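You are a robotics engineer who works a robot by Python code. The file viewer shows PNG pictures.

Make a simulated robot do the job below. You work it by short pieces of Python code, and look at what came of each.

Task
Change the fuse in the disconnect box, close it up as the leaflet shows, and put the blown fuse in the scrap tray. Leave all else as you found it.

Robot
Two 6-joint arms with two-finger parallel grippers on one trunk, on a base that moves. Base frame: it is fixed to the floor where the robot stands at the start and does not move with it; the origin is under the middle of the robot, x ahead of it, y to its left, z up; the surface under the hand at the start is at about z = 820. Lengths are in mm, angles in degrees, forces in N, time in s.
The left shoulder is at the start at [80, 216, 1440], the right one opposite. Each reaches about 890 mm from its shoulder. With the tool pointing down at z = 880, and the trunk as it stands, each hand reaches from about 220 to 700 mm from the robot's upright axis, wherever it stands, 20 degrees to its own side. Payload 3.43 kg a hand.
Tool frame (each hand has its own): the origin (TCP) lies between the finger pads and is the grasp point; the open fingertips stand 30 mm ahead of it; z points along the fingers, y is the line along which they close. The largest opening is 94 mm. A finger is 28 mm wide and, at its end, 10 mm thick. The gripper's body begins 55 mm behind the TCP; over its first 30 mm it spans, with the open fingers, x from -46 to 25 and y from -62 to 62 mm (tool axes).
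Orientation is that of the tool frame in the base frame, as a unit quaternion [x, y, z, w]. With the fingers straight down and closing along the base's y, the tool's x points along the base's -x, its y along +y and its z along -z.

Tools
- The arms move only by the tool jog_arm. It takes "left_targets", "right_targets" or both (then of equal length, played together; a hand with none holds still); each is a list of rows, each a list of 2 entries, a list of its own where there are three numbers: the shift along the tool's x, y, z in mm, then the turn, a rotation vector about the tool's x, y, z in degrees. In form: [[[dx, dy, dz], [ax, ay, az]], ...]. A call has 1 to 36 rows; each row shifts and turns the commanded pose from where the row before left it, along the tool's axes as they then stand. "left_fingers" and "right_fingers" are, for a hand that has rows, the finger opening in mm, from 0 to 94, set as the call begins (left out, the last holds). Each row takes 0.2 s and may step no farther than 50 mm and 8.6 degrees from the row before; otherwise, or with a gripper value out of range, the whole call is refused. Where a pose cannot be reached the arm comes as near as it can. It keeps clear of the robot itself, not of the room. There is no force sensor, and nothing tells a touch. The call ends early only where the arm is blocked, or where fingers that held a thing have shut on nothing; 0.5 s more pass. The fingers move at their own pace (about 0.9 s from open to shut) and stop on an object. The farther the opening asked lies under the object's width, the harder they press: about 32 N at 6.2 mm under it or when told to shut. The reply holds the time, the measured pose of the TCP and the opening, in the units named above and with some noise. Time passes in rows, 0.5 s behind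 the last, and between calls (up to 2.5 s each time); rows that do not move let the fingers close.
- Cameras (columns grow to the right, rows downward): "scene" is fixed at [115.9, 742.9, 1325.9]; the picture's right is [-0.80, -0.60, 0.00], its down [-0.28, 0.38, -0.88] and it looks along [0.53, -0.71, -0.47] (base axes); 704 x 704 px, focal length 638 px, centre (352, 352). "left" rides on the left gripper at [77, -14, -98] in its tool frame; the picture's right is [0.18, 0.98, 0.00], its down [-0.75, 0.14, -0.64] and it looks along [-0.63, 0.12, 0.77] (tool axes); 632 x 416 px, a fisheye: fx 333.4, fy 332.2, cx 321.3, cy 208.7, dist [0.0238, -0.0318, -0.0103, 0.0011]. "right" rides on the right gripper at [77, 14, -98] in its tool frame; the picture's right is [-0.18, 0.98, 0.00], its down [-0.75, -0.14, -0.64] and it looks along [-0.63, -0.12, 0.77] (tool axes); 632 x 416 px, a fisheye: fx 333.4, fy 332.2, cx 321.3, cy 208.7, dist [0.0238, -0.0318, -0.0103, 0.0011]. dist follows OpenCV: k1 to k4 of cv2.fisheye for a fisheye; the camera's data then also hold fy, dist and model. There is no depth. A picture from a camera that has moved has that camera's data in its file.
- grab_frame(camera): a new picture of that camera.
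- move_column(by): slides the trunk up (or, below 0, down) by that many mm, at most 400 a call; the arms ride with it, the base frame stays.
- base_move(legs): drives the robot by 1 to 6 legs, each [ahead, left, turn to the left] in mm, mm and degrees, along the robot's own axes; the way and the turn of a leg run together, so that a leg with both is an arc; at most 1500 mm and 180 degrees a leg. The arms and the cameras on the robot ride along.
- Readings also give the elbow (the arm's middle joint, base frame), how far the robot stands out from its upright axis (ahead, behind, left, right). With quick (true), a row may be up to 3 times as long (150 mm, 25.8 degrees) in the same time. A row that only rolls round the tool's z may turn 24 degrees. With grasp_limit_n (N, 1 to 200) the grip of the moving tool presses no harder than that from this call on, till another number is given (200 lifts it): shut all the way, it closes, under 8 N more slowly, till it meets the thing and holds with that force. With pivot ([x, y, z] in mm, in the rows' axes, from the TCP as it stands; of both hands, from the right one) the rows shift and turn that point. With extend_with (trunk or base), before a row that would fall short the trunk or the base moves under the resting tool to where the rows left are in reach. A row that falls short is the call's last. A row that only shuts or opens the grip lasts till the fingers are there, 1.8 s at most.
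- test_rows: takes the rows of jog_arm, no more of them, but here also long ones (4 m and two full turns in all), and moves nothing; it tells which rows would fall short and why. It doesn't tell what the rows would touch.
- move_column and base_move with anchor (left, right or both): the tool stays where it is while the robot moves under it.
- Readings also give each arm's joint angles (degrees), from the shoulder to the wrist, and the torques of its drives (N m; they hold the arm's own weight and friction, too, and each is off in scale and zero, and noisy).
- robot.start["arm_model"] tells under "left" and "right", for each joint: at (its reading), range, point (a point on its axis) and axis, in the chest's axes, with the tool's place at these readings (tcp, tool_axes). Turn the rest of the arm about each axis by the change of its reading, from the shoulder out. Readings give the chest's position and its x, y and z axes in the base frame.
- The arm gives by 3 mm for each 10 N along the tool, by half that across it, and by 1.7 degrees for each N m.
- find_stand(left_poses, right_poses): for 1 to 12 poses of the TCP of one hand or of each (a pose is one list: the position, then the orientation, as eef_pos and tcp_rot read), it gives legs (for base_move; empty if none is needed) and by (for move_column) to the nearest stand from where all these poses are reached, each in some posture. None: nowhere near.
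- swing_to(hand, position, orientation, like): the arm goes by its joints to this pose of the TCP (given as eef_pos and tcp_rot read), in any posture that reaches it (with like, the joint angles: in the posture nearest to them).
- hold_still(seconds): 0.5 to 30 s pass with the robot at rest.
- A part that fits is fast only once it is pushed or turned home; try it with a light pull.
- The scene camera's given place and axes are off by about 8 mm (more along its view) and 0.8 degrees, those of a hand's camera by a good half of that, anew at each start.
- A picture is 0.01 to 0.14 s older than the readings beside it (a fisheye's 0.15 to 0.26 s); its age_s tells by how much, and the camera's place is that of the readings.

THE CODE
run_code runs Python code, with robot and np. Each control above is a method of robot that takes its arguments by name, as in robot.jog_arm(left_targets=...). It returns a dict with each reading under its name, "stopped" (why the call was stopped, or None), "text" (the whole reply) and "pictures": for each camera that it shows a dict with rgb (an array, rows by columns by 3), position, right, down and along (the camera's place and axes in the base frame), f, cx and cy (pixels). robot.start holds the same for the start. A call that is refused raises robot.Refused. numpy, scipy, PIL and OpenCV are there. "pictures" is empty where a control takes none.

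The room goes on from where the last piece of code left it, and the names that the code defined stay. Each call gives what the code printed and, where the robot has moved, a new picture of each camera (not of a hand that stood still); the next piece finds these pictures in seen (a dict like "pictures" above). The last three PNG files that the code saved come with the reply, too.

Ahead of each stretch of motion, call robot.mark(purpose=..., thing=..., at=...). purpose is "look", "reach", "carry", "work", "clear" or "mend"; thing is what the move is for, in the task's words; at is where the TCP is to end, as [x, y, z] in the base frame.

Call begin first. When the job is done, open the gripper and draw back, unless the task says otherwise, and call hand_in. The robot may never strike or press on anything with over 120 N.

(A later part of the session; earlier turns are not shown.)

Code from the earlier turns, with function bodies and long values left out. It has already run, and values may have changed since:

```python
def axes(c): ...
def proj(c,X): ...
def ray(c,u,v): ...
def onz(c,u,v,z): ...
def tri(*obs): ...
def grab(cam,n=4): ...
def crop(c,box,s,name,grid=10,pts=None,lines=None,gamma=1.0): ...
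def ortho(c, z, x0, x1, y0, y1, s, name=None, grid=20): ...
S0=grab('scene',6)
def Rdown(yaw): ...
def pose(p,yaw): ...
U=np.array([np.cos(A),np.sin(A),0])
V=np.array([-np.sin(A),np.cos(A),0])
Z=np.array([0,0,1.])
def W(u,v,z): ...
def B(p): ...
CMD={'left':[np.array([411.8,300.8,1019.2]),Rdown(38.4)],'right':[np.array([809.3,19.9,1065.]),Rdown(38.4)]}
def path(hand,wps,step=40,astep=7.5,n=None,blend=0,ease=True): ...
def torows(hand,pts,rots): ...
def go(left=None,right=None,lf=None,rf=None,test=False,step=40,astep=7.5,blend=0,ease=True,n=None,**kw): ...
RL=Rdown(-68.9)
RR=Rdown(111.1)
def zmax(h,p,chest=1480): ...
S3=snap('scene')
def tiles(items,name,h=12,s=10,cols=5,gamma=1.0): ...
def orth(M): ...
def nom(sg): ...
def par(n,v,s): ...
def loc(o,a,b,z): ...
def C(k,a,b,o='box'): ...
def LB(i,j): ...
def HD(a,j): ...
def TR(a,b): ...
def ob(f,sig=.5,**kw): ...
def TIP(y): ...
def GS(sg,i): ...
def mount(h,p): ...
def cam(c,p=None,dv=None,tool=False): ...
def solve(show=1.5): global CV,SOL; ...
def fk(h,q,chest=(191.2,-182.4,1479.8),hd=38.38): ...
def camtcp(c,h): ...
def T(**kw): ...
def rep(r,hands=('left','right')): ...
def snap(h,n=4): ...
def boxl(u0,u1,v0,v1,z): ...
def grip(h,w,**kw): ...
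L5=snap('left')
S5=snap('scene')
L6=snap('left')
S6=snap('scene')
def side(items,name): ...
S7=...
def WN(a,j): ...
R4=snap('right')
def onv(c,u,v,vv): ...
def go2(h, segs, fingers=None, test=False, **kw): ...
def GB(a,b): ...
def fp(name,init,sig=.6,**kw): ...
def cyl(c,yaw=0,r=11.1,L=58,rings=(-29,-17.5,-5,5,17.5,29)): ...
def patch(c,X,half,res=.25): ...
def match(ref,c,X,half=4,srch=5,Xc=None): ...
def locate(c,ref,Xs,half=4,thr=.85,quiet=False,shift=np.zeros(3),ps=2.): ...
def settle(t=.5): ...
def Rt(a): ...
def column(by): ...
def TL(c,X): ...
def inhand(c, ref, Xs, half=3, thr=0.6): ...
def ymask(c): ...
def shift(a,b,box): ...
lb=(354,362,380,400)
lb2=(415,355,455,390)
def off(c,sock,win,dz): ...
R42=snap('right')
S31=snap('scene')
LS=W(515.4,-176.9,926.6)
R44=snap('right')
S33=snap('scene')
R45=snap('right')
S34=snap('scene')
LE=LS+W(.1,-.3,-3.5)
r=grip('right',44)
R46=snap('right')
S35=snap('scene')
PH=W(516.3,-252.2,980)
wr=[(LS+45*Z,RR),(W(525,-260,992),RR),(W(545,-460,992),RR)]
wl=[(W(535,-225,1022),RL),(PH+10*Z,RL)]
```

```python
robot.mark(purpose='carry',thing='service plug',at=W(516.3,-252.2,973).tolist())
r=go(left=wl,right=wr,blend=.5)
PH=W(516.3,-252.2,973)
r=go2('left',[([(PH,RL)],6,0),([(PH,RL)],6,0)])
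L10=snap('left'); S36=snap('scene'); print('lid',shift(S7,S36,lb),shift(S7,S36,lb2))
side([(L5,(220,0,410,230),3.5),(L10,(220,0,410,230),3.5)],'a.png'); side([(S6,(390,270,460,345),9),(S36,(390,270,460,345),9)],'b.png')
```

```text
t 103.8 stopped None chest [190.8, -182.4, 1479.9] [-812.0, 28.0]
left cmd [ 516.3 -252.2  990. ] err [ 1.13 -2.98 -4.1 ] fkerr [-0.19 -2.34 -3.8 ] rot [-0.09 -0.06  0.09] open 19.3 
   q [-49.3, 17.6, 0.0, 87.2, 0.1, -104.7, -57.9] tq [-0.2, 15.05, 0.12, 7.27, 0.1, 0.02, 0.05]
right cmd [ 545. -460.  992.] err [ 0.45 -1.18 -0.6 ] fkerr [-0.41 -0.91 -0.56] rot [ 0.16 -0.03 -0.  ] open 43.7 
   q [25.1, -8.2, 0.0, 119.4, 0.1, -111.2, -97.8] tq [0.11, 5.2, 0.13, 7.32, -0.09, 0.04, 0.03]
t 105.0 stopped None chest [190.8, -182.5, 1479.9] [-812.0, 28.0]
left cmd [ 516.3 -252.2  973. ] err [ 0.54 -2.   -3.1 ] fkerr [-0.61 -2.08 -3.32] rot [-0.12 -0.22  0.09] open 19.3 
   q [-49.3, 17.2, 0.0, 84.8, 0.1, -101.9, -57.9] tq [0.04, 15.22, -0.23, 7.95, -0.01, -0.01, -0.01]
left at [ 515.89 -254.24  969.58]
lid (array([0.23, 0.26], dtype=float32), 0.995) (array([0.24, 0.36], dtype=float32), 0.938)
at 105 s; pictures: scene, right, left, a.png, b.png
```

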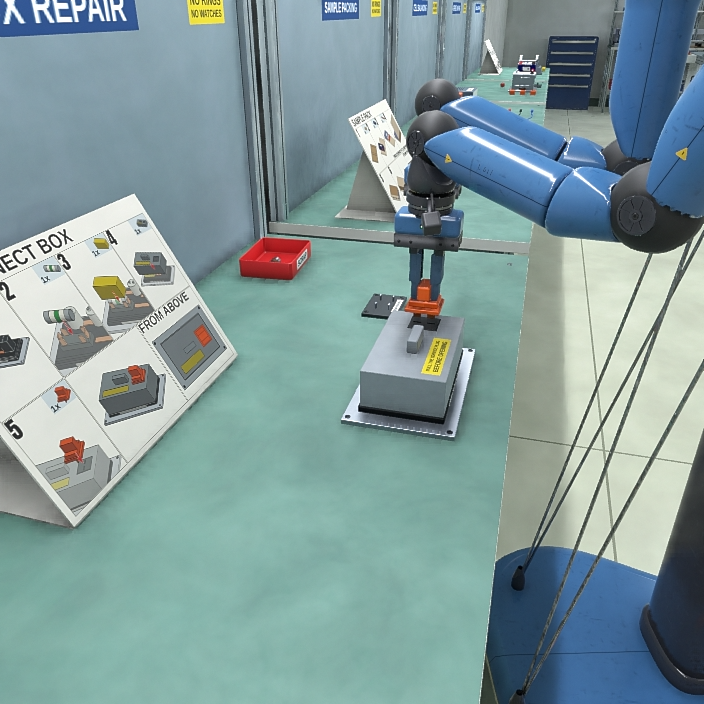

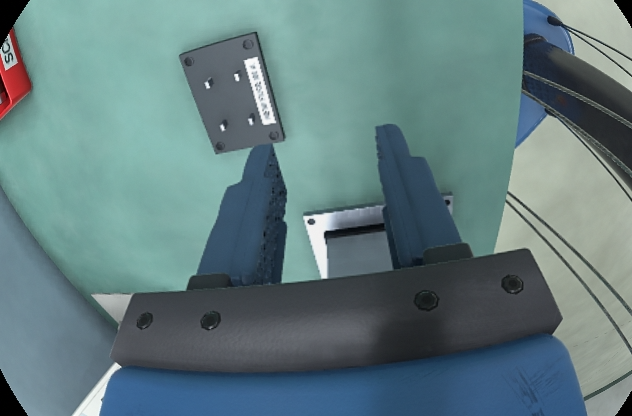

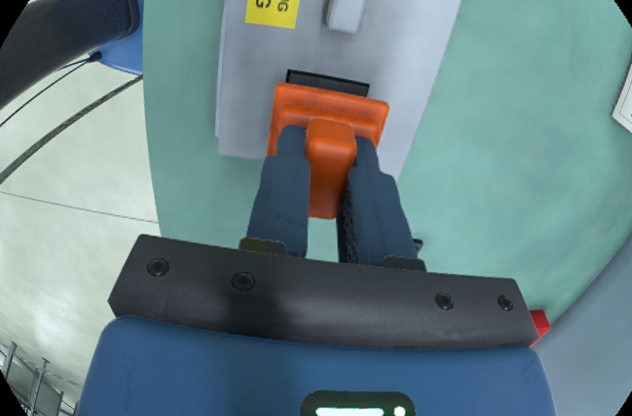

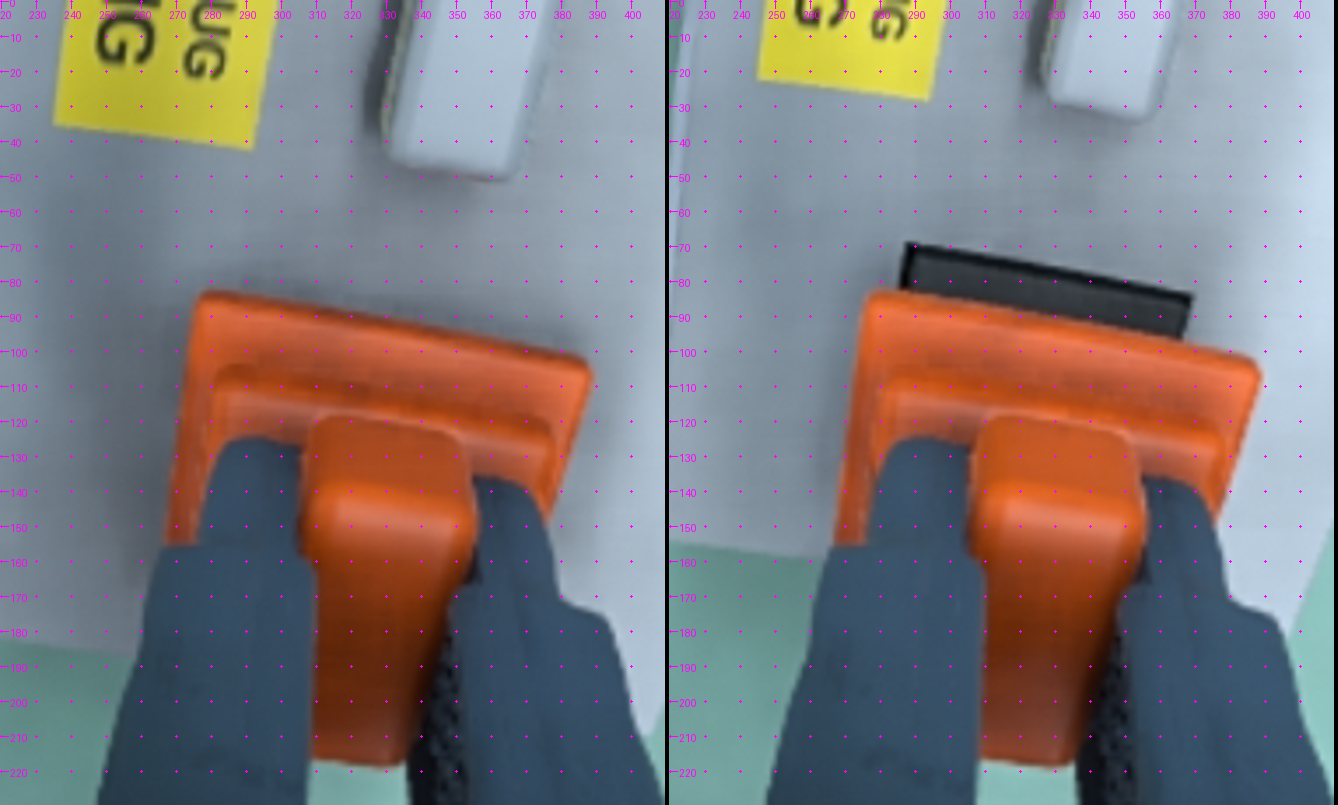

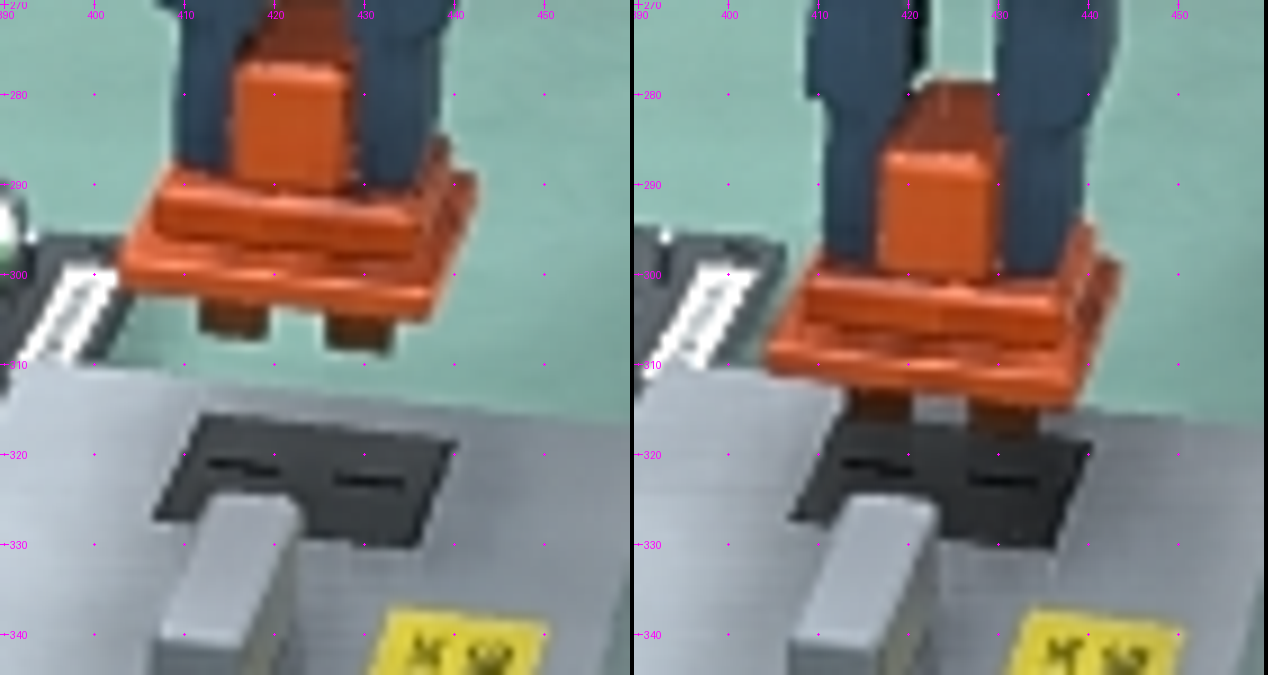

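```python
c5=cam(L5); PP=[onz(c5,234.7,35,892.3),onz(c5,292.3,42.5,892.3),onz(c5,331,46,913.5),onz(c5,366,51,913.5)]
q6=locate(L6,c5,PP,half=4,thr=.7)
WP=[onz(q6,285.8,66.2,892.3),onz(q6,361.8,80.2,892.3)]
q10=locate(L10,c5,PP,half=4,thr=.7,shift=W(-.3,.6,0)); print('goal',B(c5['cmd'][0]),'to go',B(c5['cmd'][0]-q10['tcp']))
print(B(WP),B(onz(q10,287,68.3,892.3)),B(onz(q10,369.3,83.7,892.3)))
print('rot',B((q10['cmd'][1]*c5['cmd'][1].inv()).as_rotvec(degrees=True)))
tiles([(L6,287,68),(L6,360,82),(L10,289,71),(L10,367,86)],'c.png',h=10,s=18,cols=2,gamma=.6)
```

```text
TCP by picture [ 518.63 -251.04  987.65] d [0.13 0.63 0.04] [ 0.01 -0.01  0.01] n 4 / 4 res 0.68
TCP by picture [ 516.73 -254.14  970.42] d [0.84 0.1  0.84] [0.01 0.01 0.02] n 4 / 4 res 0.6400000000000001
goal [ 516.07 -252.35  944.07] to go [ -0.65   1.79 -26.35]
[[ 493.08 -229.42  892.3 ]
 [ 539.35 -229.57  892.3 ]] [ 492.77 -228.64  892.3 ] [ 538.74 -228.76  892.3 ]
rot [-0.01 -0.3   0.04]
at 105 s; pictures: t.png, c.png
```

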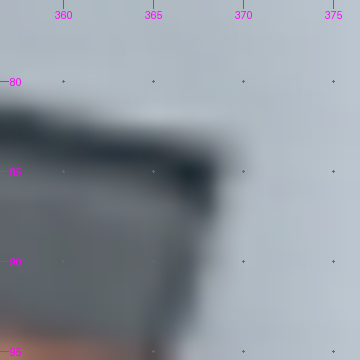

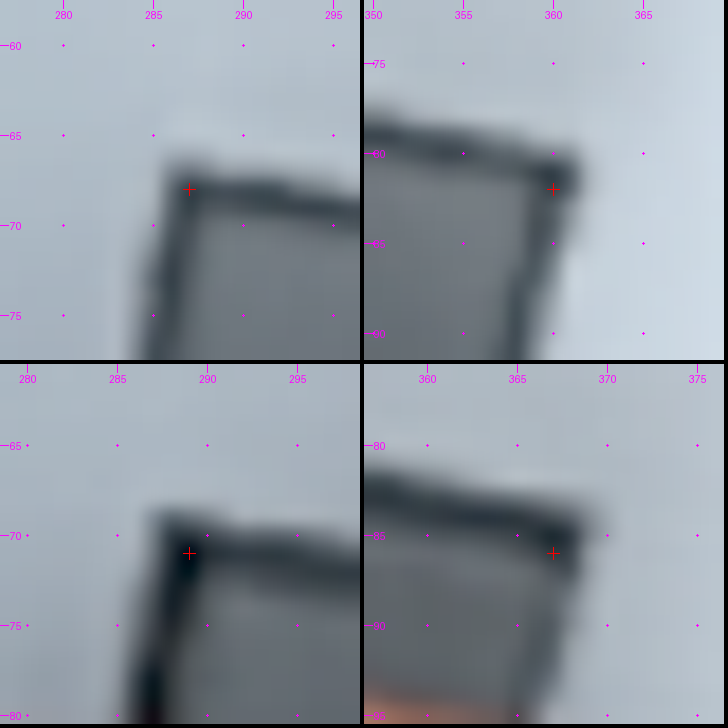

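```python
CMD['left'][0]=q10['tcp'].copy()
PS=c5['cmd'][0]+W(-.3,0,0)
robot.mark(purpose='work',thing='service plug',at=PS.tolist())
r=go2('left',[([(PS+21.5*Z,RL)],2.7,0),([(PS+21.5*Z,RL)],3,0)])
L11=snap('left'); q11=locate(L11,c5,PP,half=4,thr=.7,shift=W(-.3,.6,0)); e=B(PS-q11['tcp']); print('to go',e)
if np.abs(e[:2]).max()<1.0:
    PS2=CMD['left'][0]+W(.6*e[0],.6*e[1],e[2])
    r=go2('left',[([(PS2+19.5*Z,RL)],3,0),([(PS2-3*Z,RL)],3.3,0),([(PS2-3*Z,RL)],3,0)])
L12=snap('left'); S37=snap('scene'); q12=locate(L12,c5,PP,half=4,thr=.7,shift=W(-.3,.6,0)); print('to go',B(PS-q12['tcp']))
side([(L5,(220,0,410,230),3.5),(L12,(220,0,410,230),3.5)],'a.png'); side([(S5,(390,270,460,345),9),(S37,(390,270,460,345),9)],'b.png')
```

```text
t 105.7 stopped None chest [190.7, -182.5, 1479.9] [-812.0, 28.0]
left cmd [ 515.77 -252.35  965.57] err [-0.15 -0.85  0.43] fkerr [-0.25  0.07  1.15] rot [-0.19 -0.13  0.09] open 19.3 
   q [-49.1, 16.9, 0.0, 84.7, 0.1, -101.4, -58.0] tq [0.15, 14.49, -0.11, 7.69, 0.02, 0.03, 0.0]
left at [ 515.75 -252.33  966.28]
TCP by picture [ 515.7  -252.86  966.95] d [-0.05 -0.54  0.67] [ 0.02  0.02 -0.03] n 4 / 4 res 0.36000000000000004
to go [  0.08   0.52 -22.88]
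t 107.8 stopped None chest [190.0, -182.9, 1480.0] [-812.0, 28.0]
left cmd [ 515.82 -252.04  939.68] err [-0.51 -0.29  9.52] fkerr [0.71 0.2  7.61] rot [-0.54 -0.23  0.09] open 19.3 
   q [-48.9, 16.7, 0.0, 81.5, 0.3, -97.8, -58.3] tq [0.69, 7.16, -0.06, 1.8, -0.51, 0.14, 0.01]
left at [ 516.01 -251.96  947.69]
TCP by picture [ 516.16 -251.82  948.32] d [0.15 0.14 0.63] [0.   0.02 0.02] n 4 / 4 res 0.96
to go [-0.39 -0.52 -4.25]
at 108 s; pictures: scene, left, a.png, b.png
```

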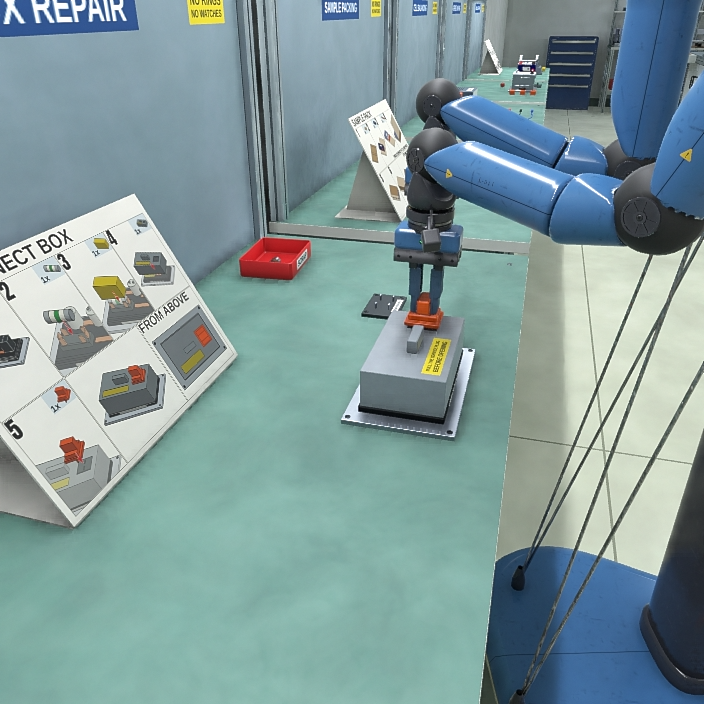

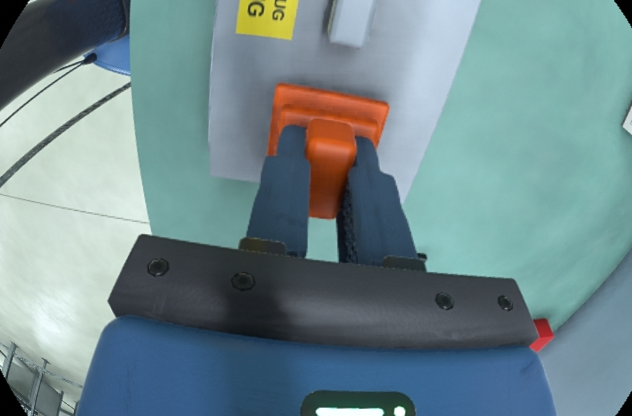

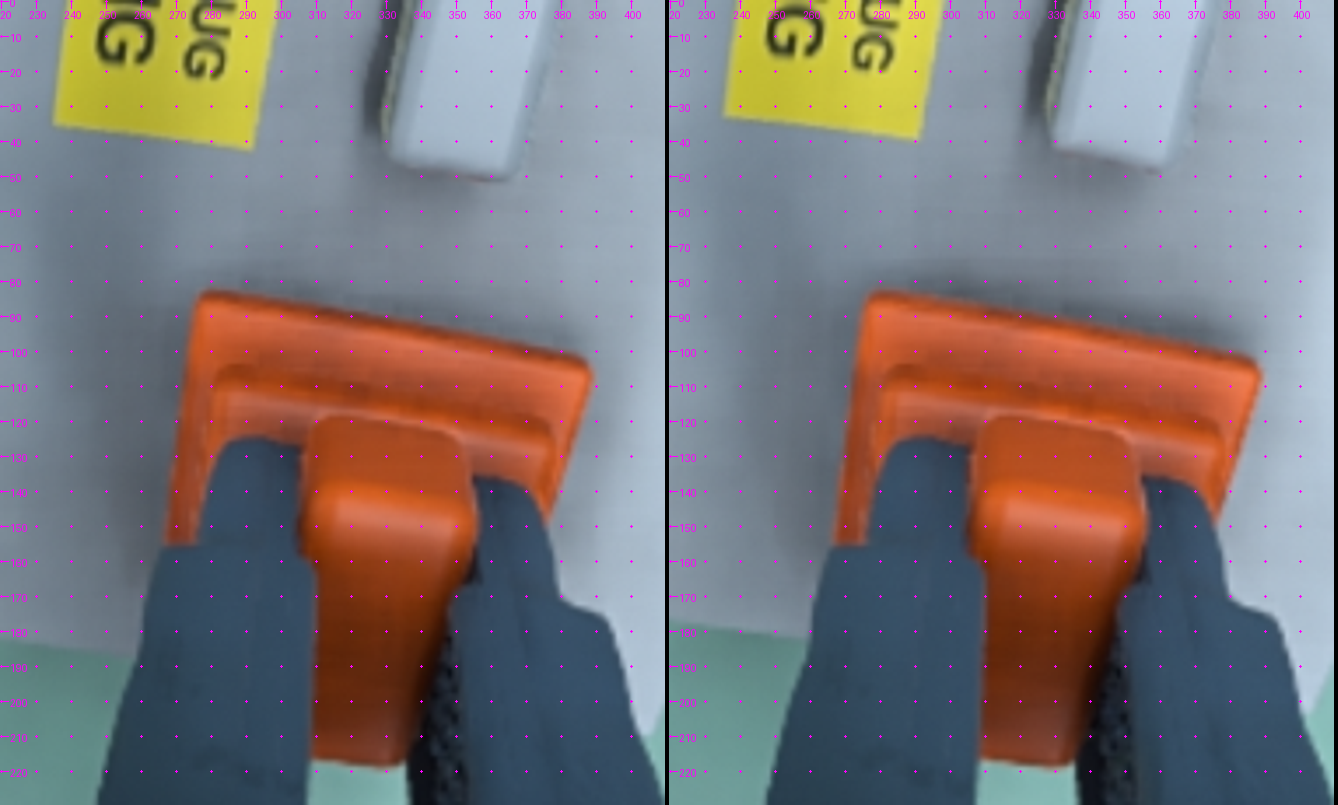

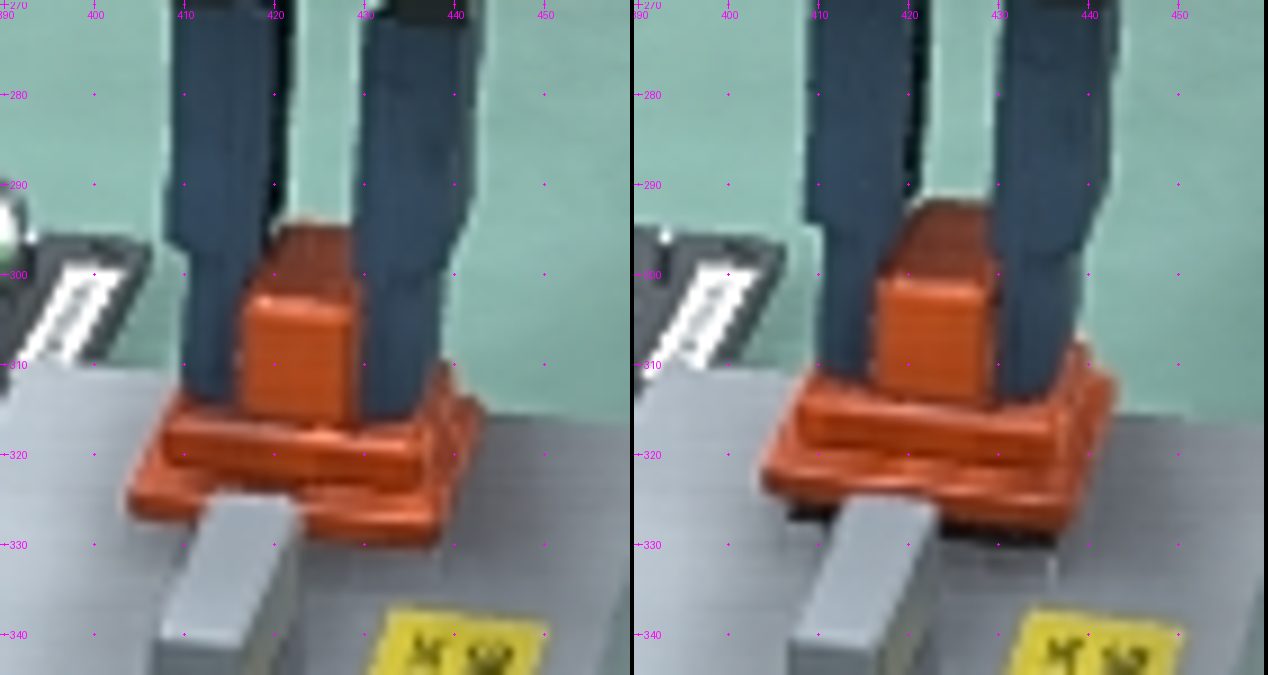

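```python
robot.mark(purpose='work',thing='service plug',at=PS.tolist())
r=go2('left',[([(PS2-8.5*Z,RL)],1.9,0),([(PS2-8.5*Z,RL)],3,0),([(PS2-8.5*Z,RL)],3,0)])
L13=snap('left'); S38=snap('scene'); q13=locate(L13,c5,PP,half=4,thr=.7,shift=W(-.3,.6,0)); print('to go',B(PS-q13['tcp']))
pbx=(408,292,440,322); print(shift(S5,S38,pbx))
side([(L5,(220,0,410,230),3.5),(L13,(220,0,410,230),3.5)],'a.png'); side([(S5,(390,270,460,345),9),(S38,(390,270,460,345),9)],'b.png')
```

```text
t 108.9 stopped None chest [190.1, -182.9, 1479.8] [-812.0, 28.0]
left cmd [ 515.82 -252.04  934.18] err [ 0.24 -0.58  9.92] fkerr [ 0.93 -0.47  9.69] rot [-0.35 -0.1  -0.  ] open 19.3 
   q [-49.0, 16.9, 0.0, 80.6, 0.2, -97.3, -58.2] tq [0.71, 6.29, -0.04, 2.39, -0.49, 0.21, 0.03]
left at [ 516.33 -252.28  943.71]
TCP by picture [ 516.26 -252.08  944.  ] d [-0.06  0.2   0.29] [0.   0.02 0.01] n 4 / 4 res 0.7200000000000001
to go [-0.49 -0.27  0.07]
(array([0.06, 0.1 ], dtype=float32), 0.984)
at 109 s; pictures: scene, left, a.png, b.png
```

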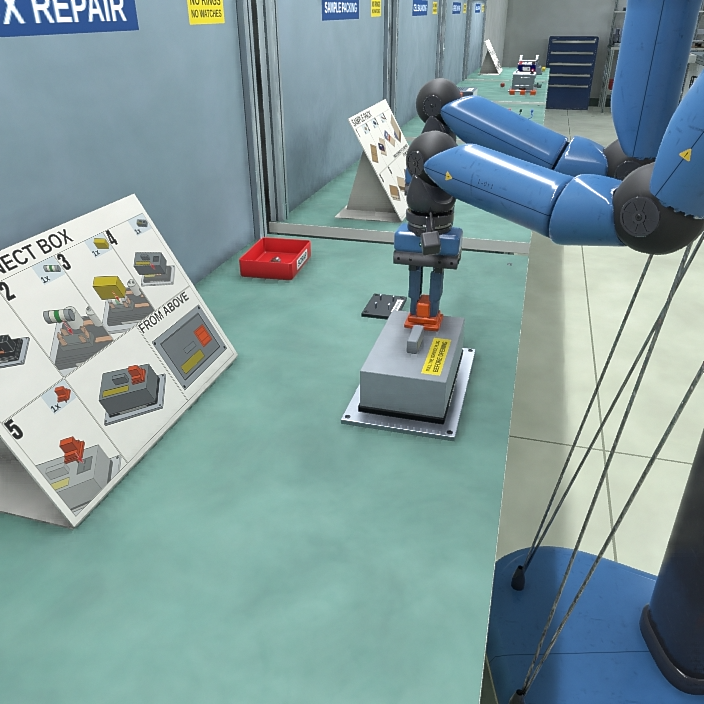

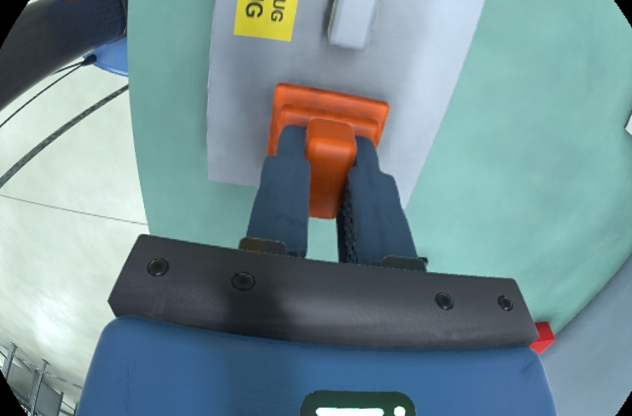

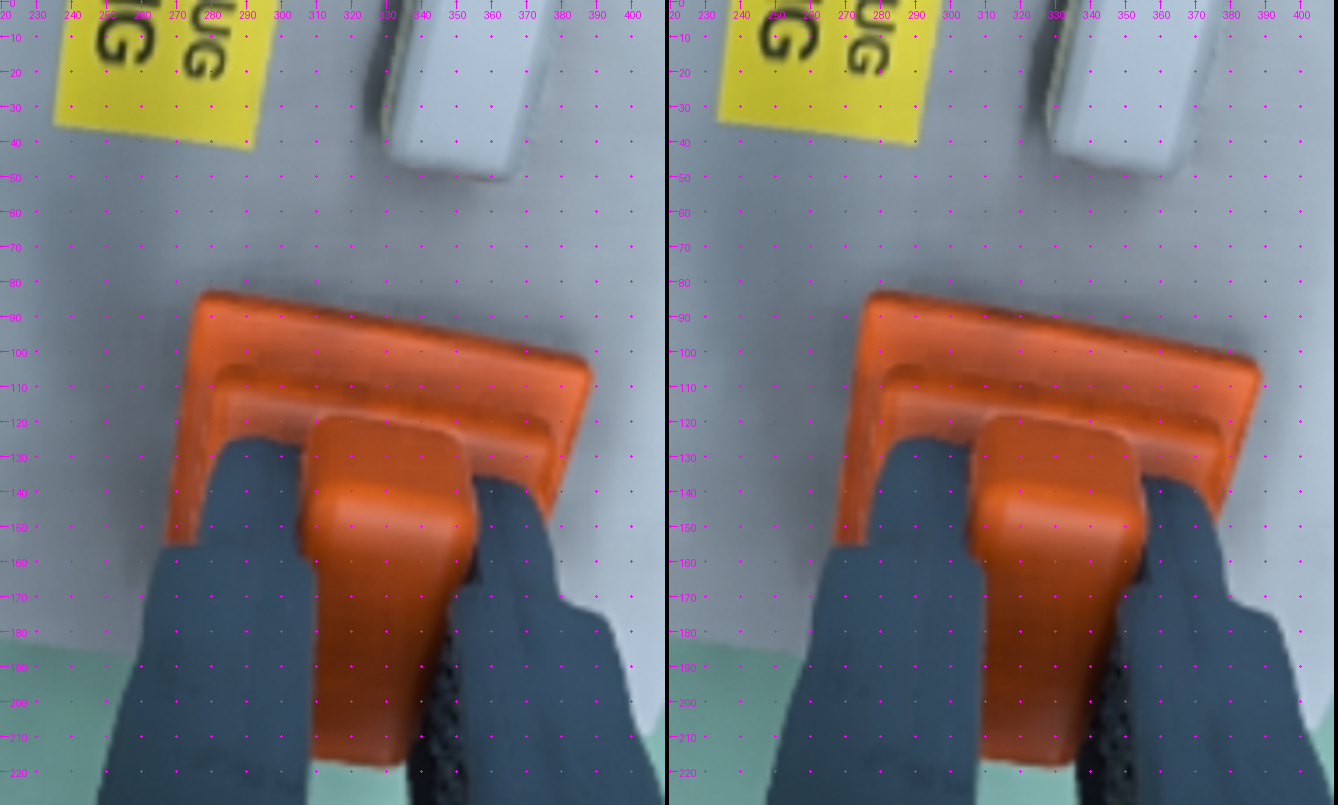

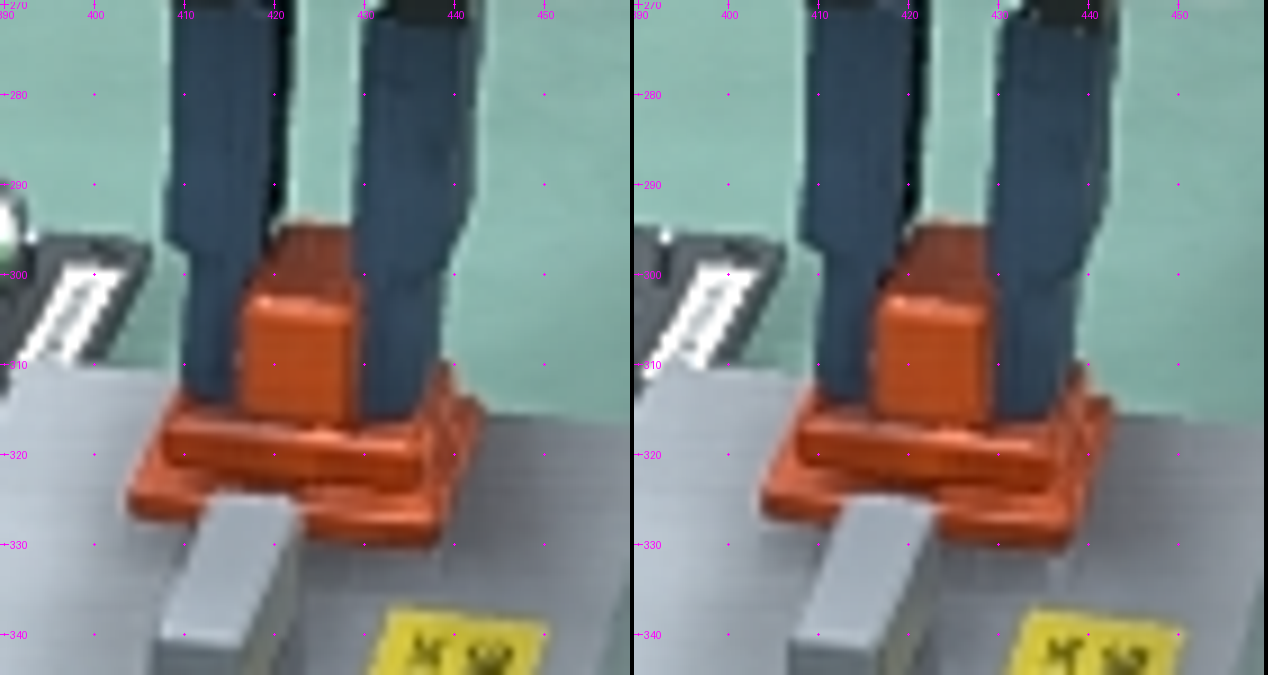

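```python
robot.mark(purpose='work',thing='service plug',at=PS.tolist())
r=go2('left',[([(PS2+2.4*Z,RL)],2.3,0)]); r=settle(); rep(r,['left'])
L14=snap('left'); S39=snap('scene'); q14=locate(L14,c5,PP,half=4,thr=.7,shift=W(-.3,.6,0)); print(shift(S5,S39,pbx),shift(S38,S39,pbx))
```

```text
t 110.1 stopped None chest [192.8, -182.1, 1480.1] [-812.0, 28.0]
left cmd [ 515.82 -252.04  945.08] err [ 0.28 -0.48 -0.98] fkerr [-1.3   0.91 -0.19] rot [-0.35 -0.1  -0.  ] open 19.3 
   q [-49.0, 16.4, 0.0, 81.5, 0.2, -97.6, -58.1] tq [1.86, 16.31, -0.07, 8.99, -0.73, -1.06, -0.08]
t 110.6 stopped None chest [192.4, -182.3, 1480.3] [-812.0, 28.0]
left cmd [ 515.82 -252.04  945.08] err [ 0.28 -0.48 -0.88] fkerr [-0.68  0.11  0.05] rot [-0.28 -0.19  0.09] open 19.3 
   q [-49.0, 16.5, 0.0, 81.4, 0.3, -97.5, -58.2] tq [1.4, 15.18, -0.29, 8.81, -0.72, -1.14, -0.01]
left at [ 515.36 -251.89  944.49]
TCP by picture [ 516.24 -251.9   944.53] d [ 0.88 -0.01  0.03] [0.   0.   0.01] n 4 / 4 res 0.76
(array([-0.01,  0.08], dtype=float32), 0.985) (array([-0.08, -0.01], dtype=float32), 0.991)
at 111 s; pictures: scene
```

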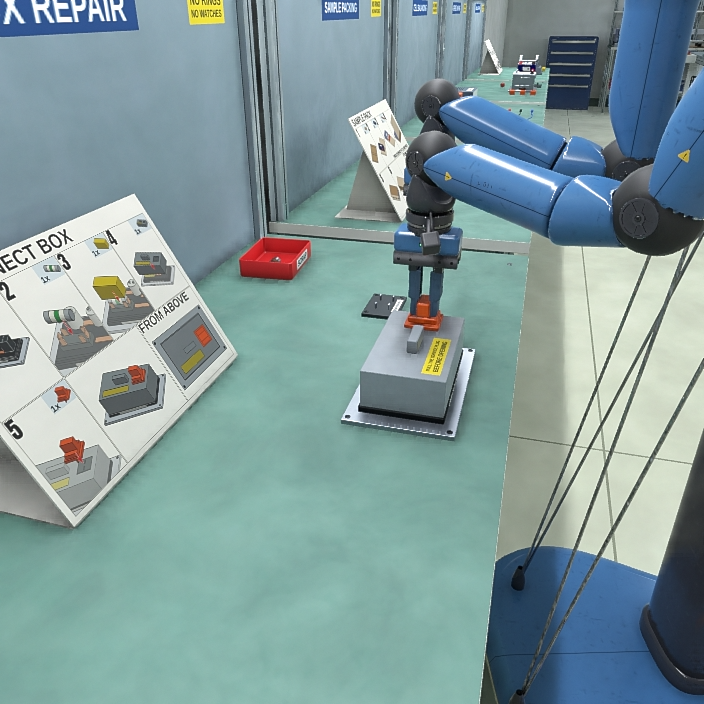

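```python
END=W(570,-20,1025)
robot.mark(purpose='clear',thing='service plug',at=END.tolist())
r=grip('left',60)
r=go2('left',[([(PS2+58*Z,RL),(W(530,-200,1020),RL),(END,RL)],38,.5)])
S40=snap('scene',6); L15=snap('left')
print('plug',shift(S3,S40,pbx),'lid',shift(S3,S40,lb),'tray',shift(S0,S40,(236,262,312,282)),'leaflet',shift(S0,S40,(150,320,240,400)))
side([(S3,(335,280,485,445),4.5,dict(grid=0)),(S40,(335,280,485,445),4.5,dict(grid=0))],'a.png'); crop(S40,(225,220,335,295),7,'b.png',0)
```

```text
t 112.3 stopped None chest [191.7, -182.8, 1480.4] [-812.0, 28.0]
left cmd [ 515.82 -252.04  945.08] err [-1.8   1.07  1.62] fkerr [-1.6   1.93  2.59] rot [-0.16  0.03 -0.07] open 60.5 
   q [-49.0, 16.4, 0.0, 82.0, 0.0, -98.3, -58.3] tq [0.33, 13.81, -0.14, 7.48, 0.02, -0.08, -0.06]
t 114.9 stopped None chest [191.5, -182.7, 1480.4] [-812.0, 28.0]
left cmd [ 570.  -20. 1025.] err [-0.09 -0.01  1.7 ] fkerr [-1.29  0.76  2.72] rot [-0.16  0.03 -0.07] open 60.5 
   q [-18.5, 16.3, 0.0, 96.7, 0.1, -113.0, -88.7] tq [-0.22, 13.82, -0.15, 7.59, -0.12, 0.0, 0.01]
left at [ 568.74  -19.43 1027.08]
plug (array([-0.15,  0.11], dtype=float32), 0.943) lid (array([0.25, 0.07], dtype=float32), 0.991) tray (array([-0.4 ,  0.31], dtype=float32), 0.864) leaflet (array([0.01, 0.01], dtype=float32), 0.999)
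at 115 s; pictures: scene, left, a.png, b.png
```

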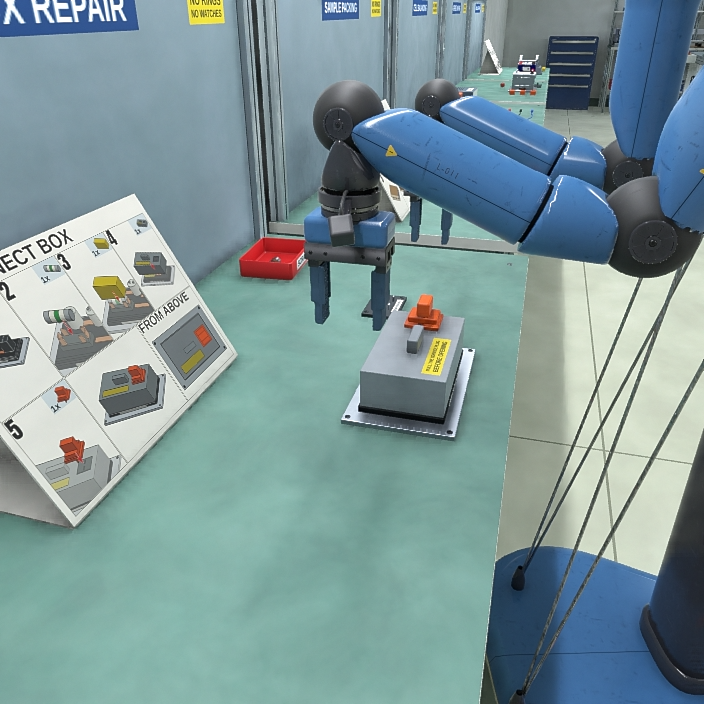

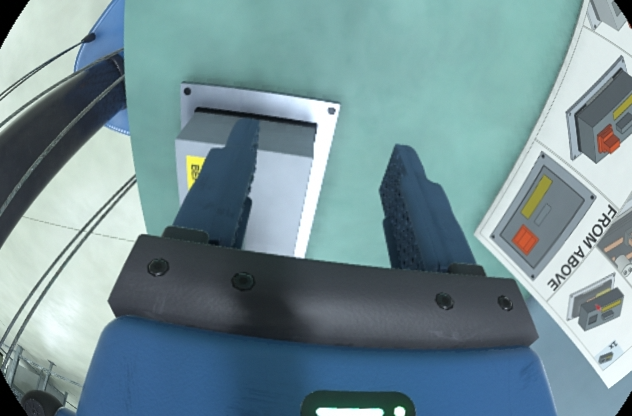

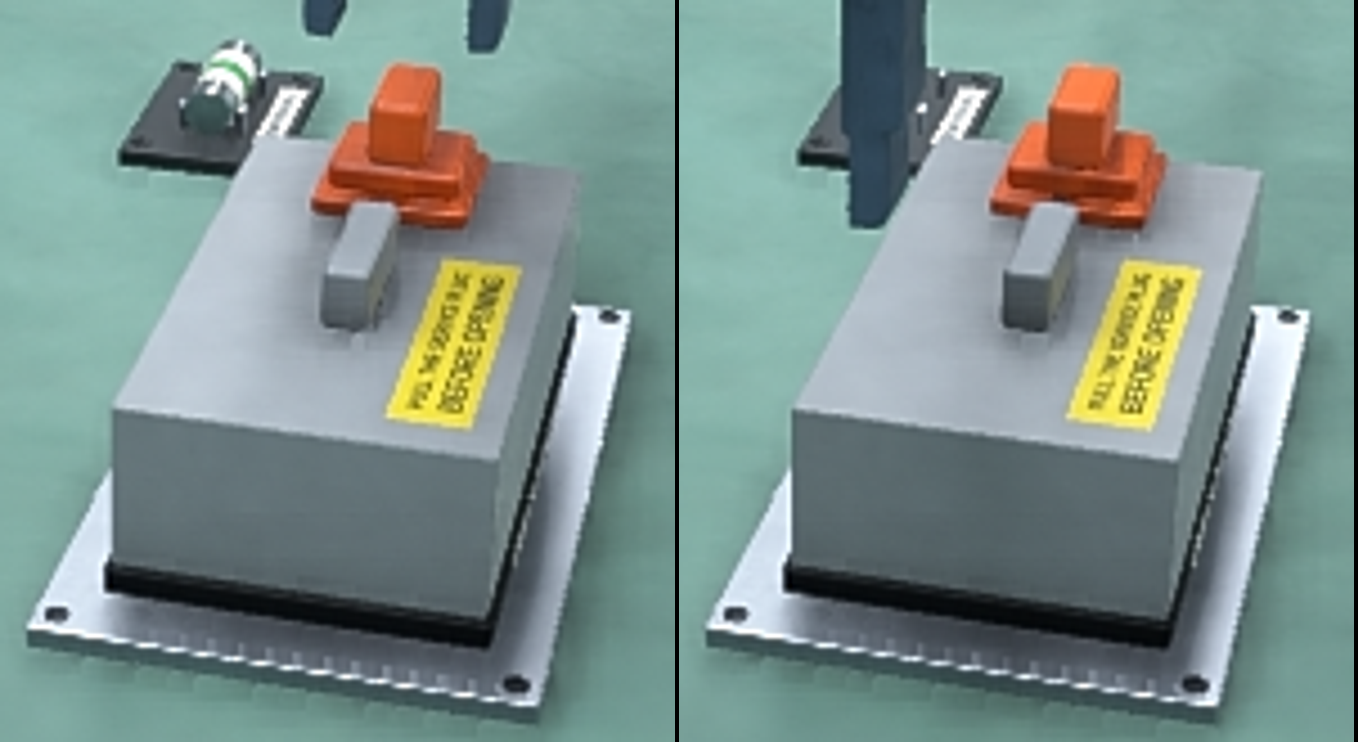

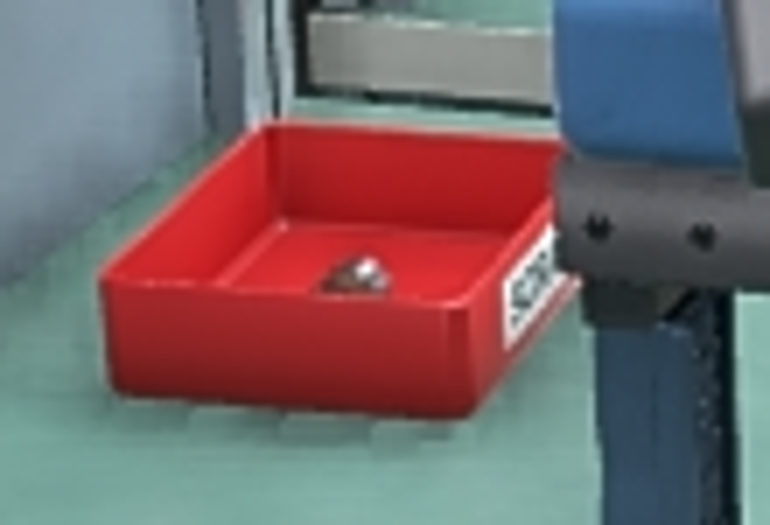

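Request:
hand_in()

```text
Handed in.
```

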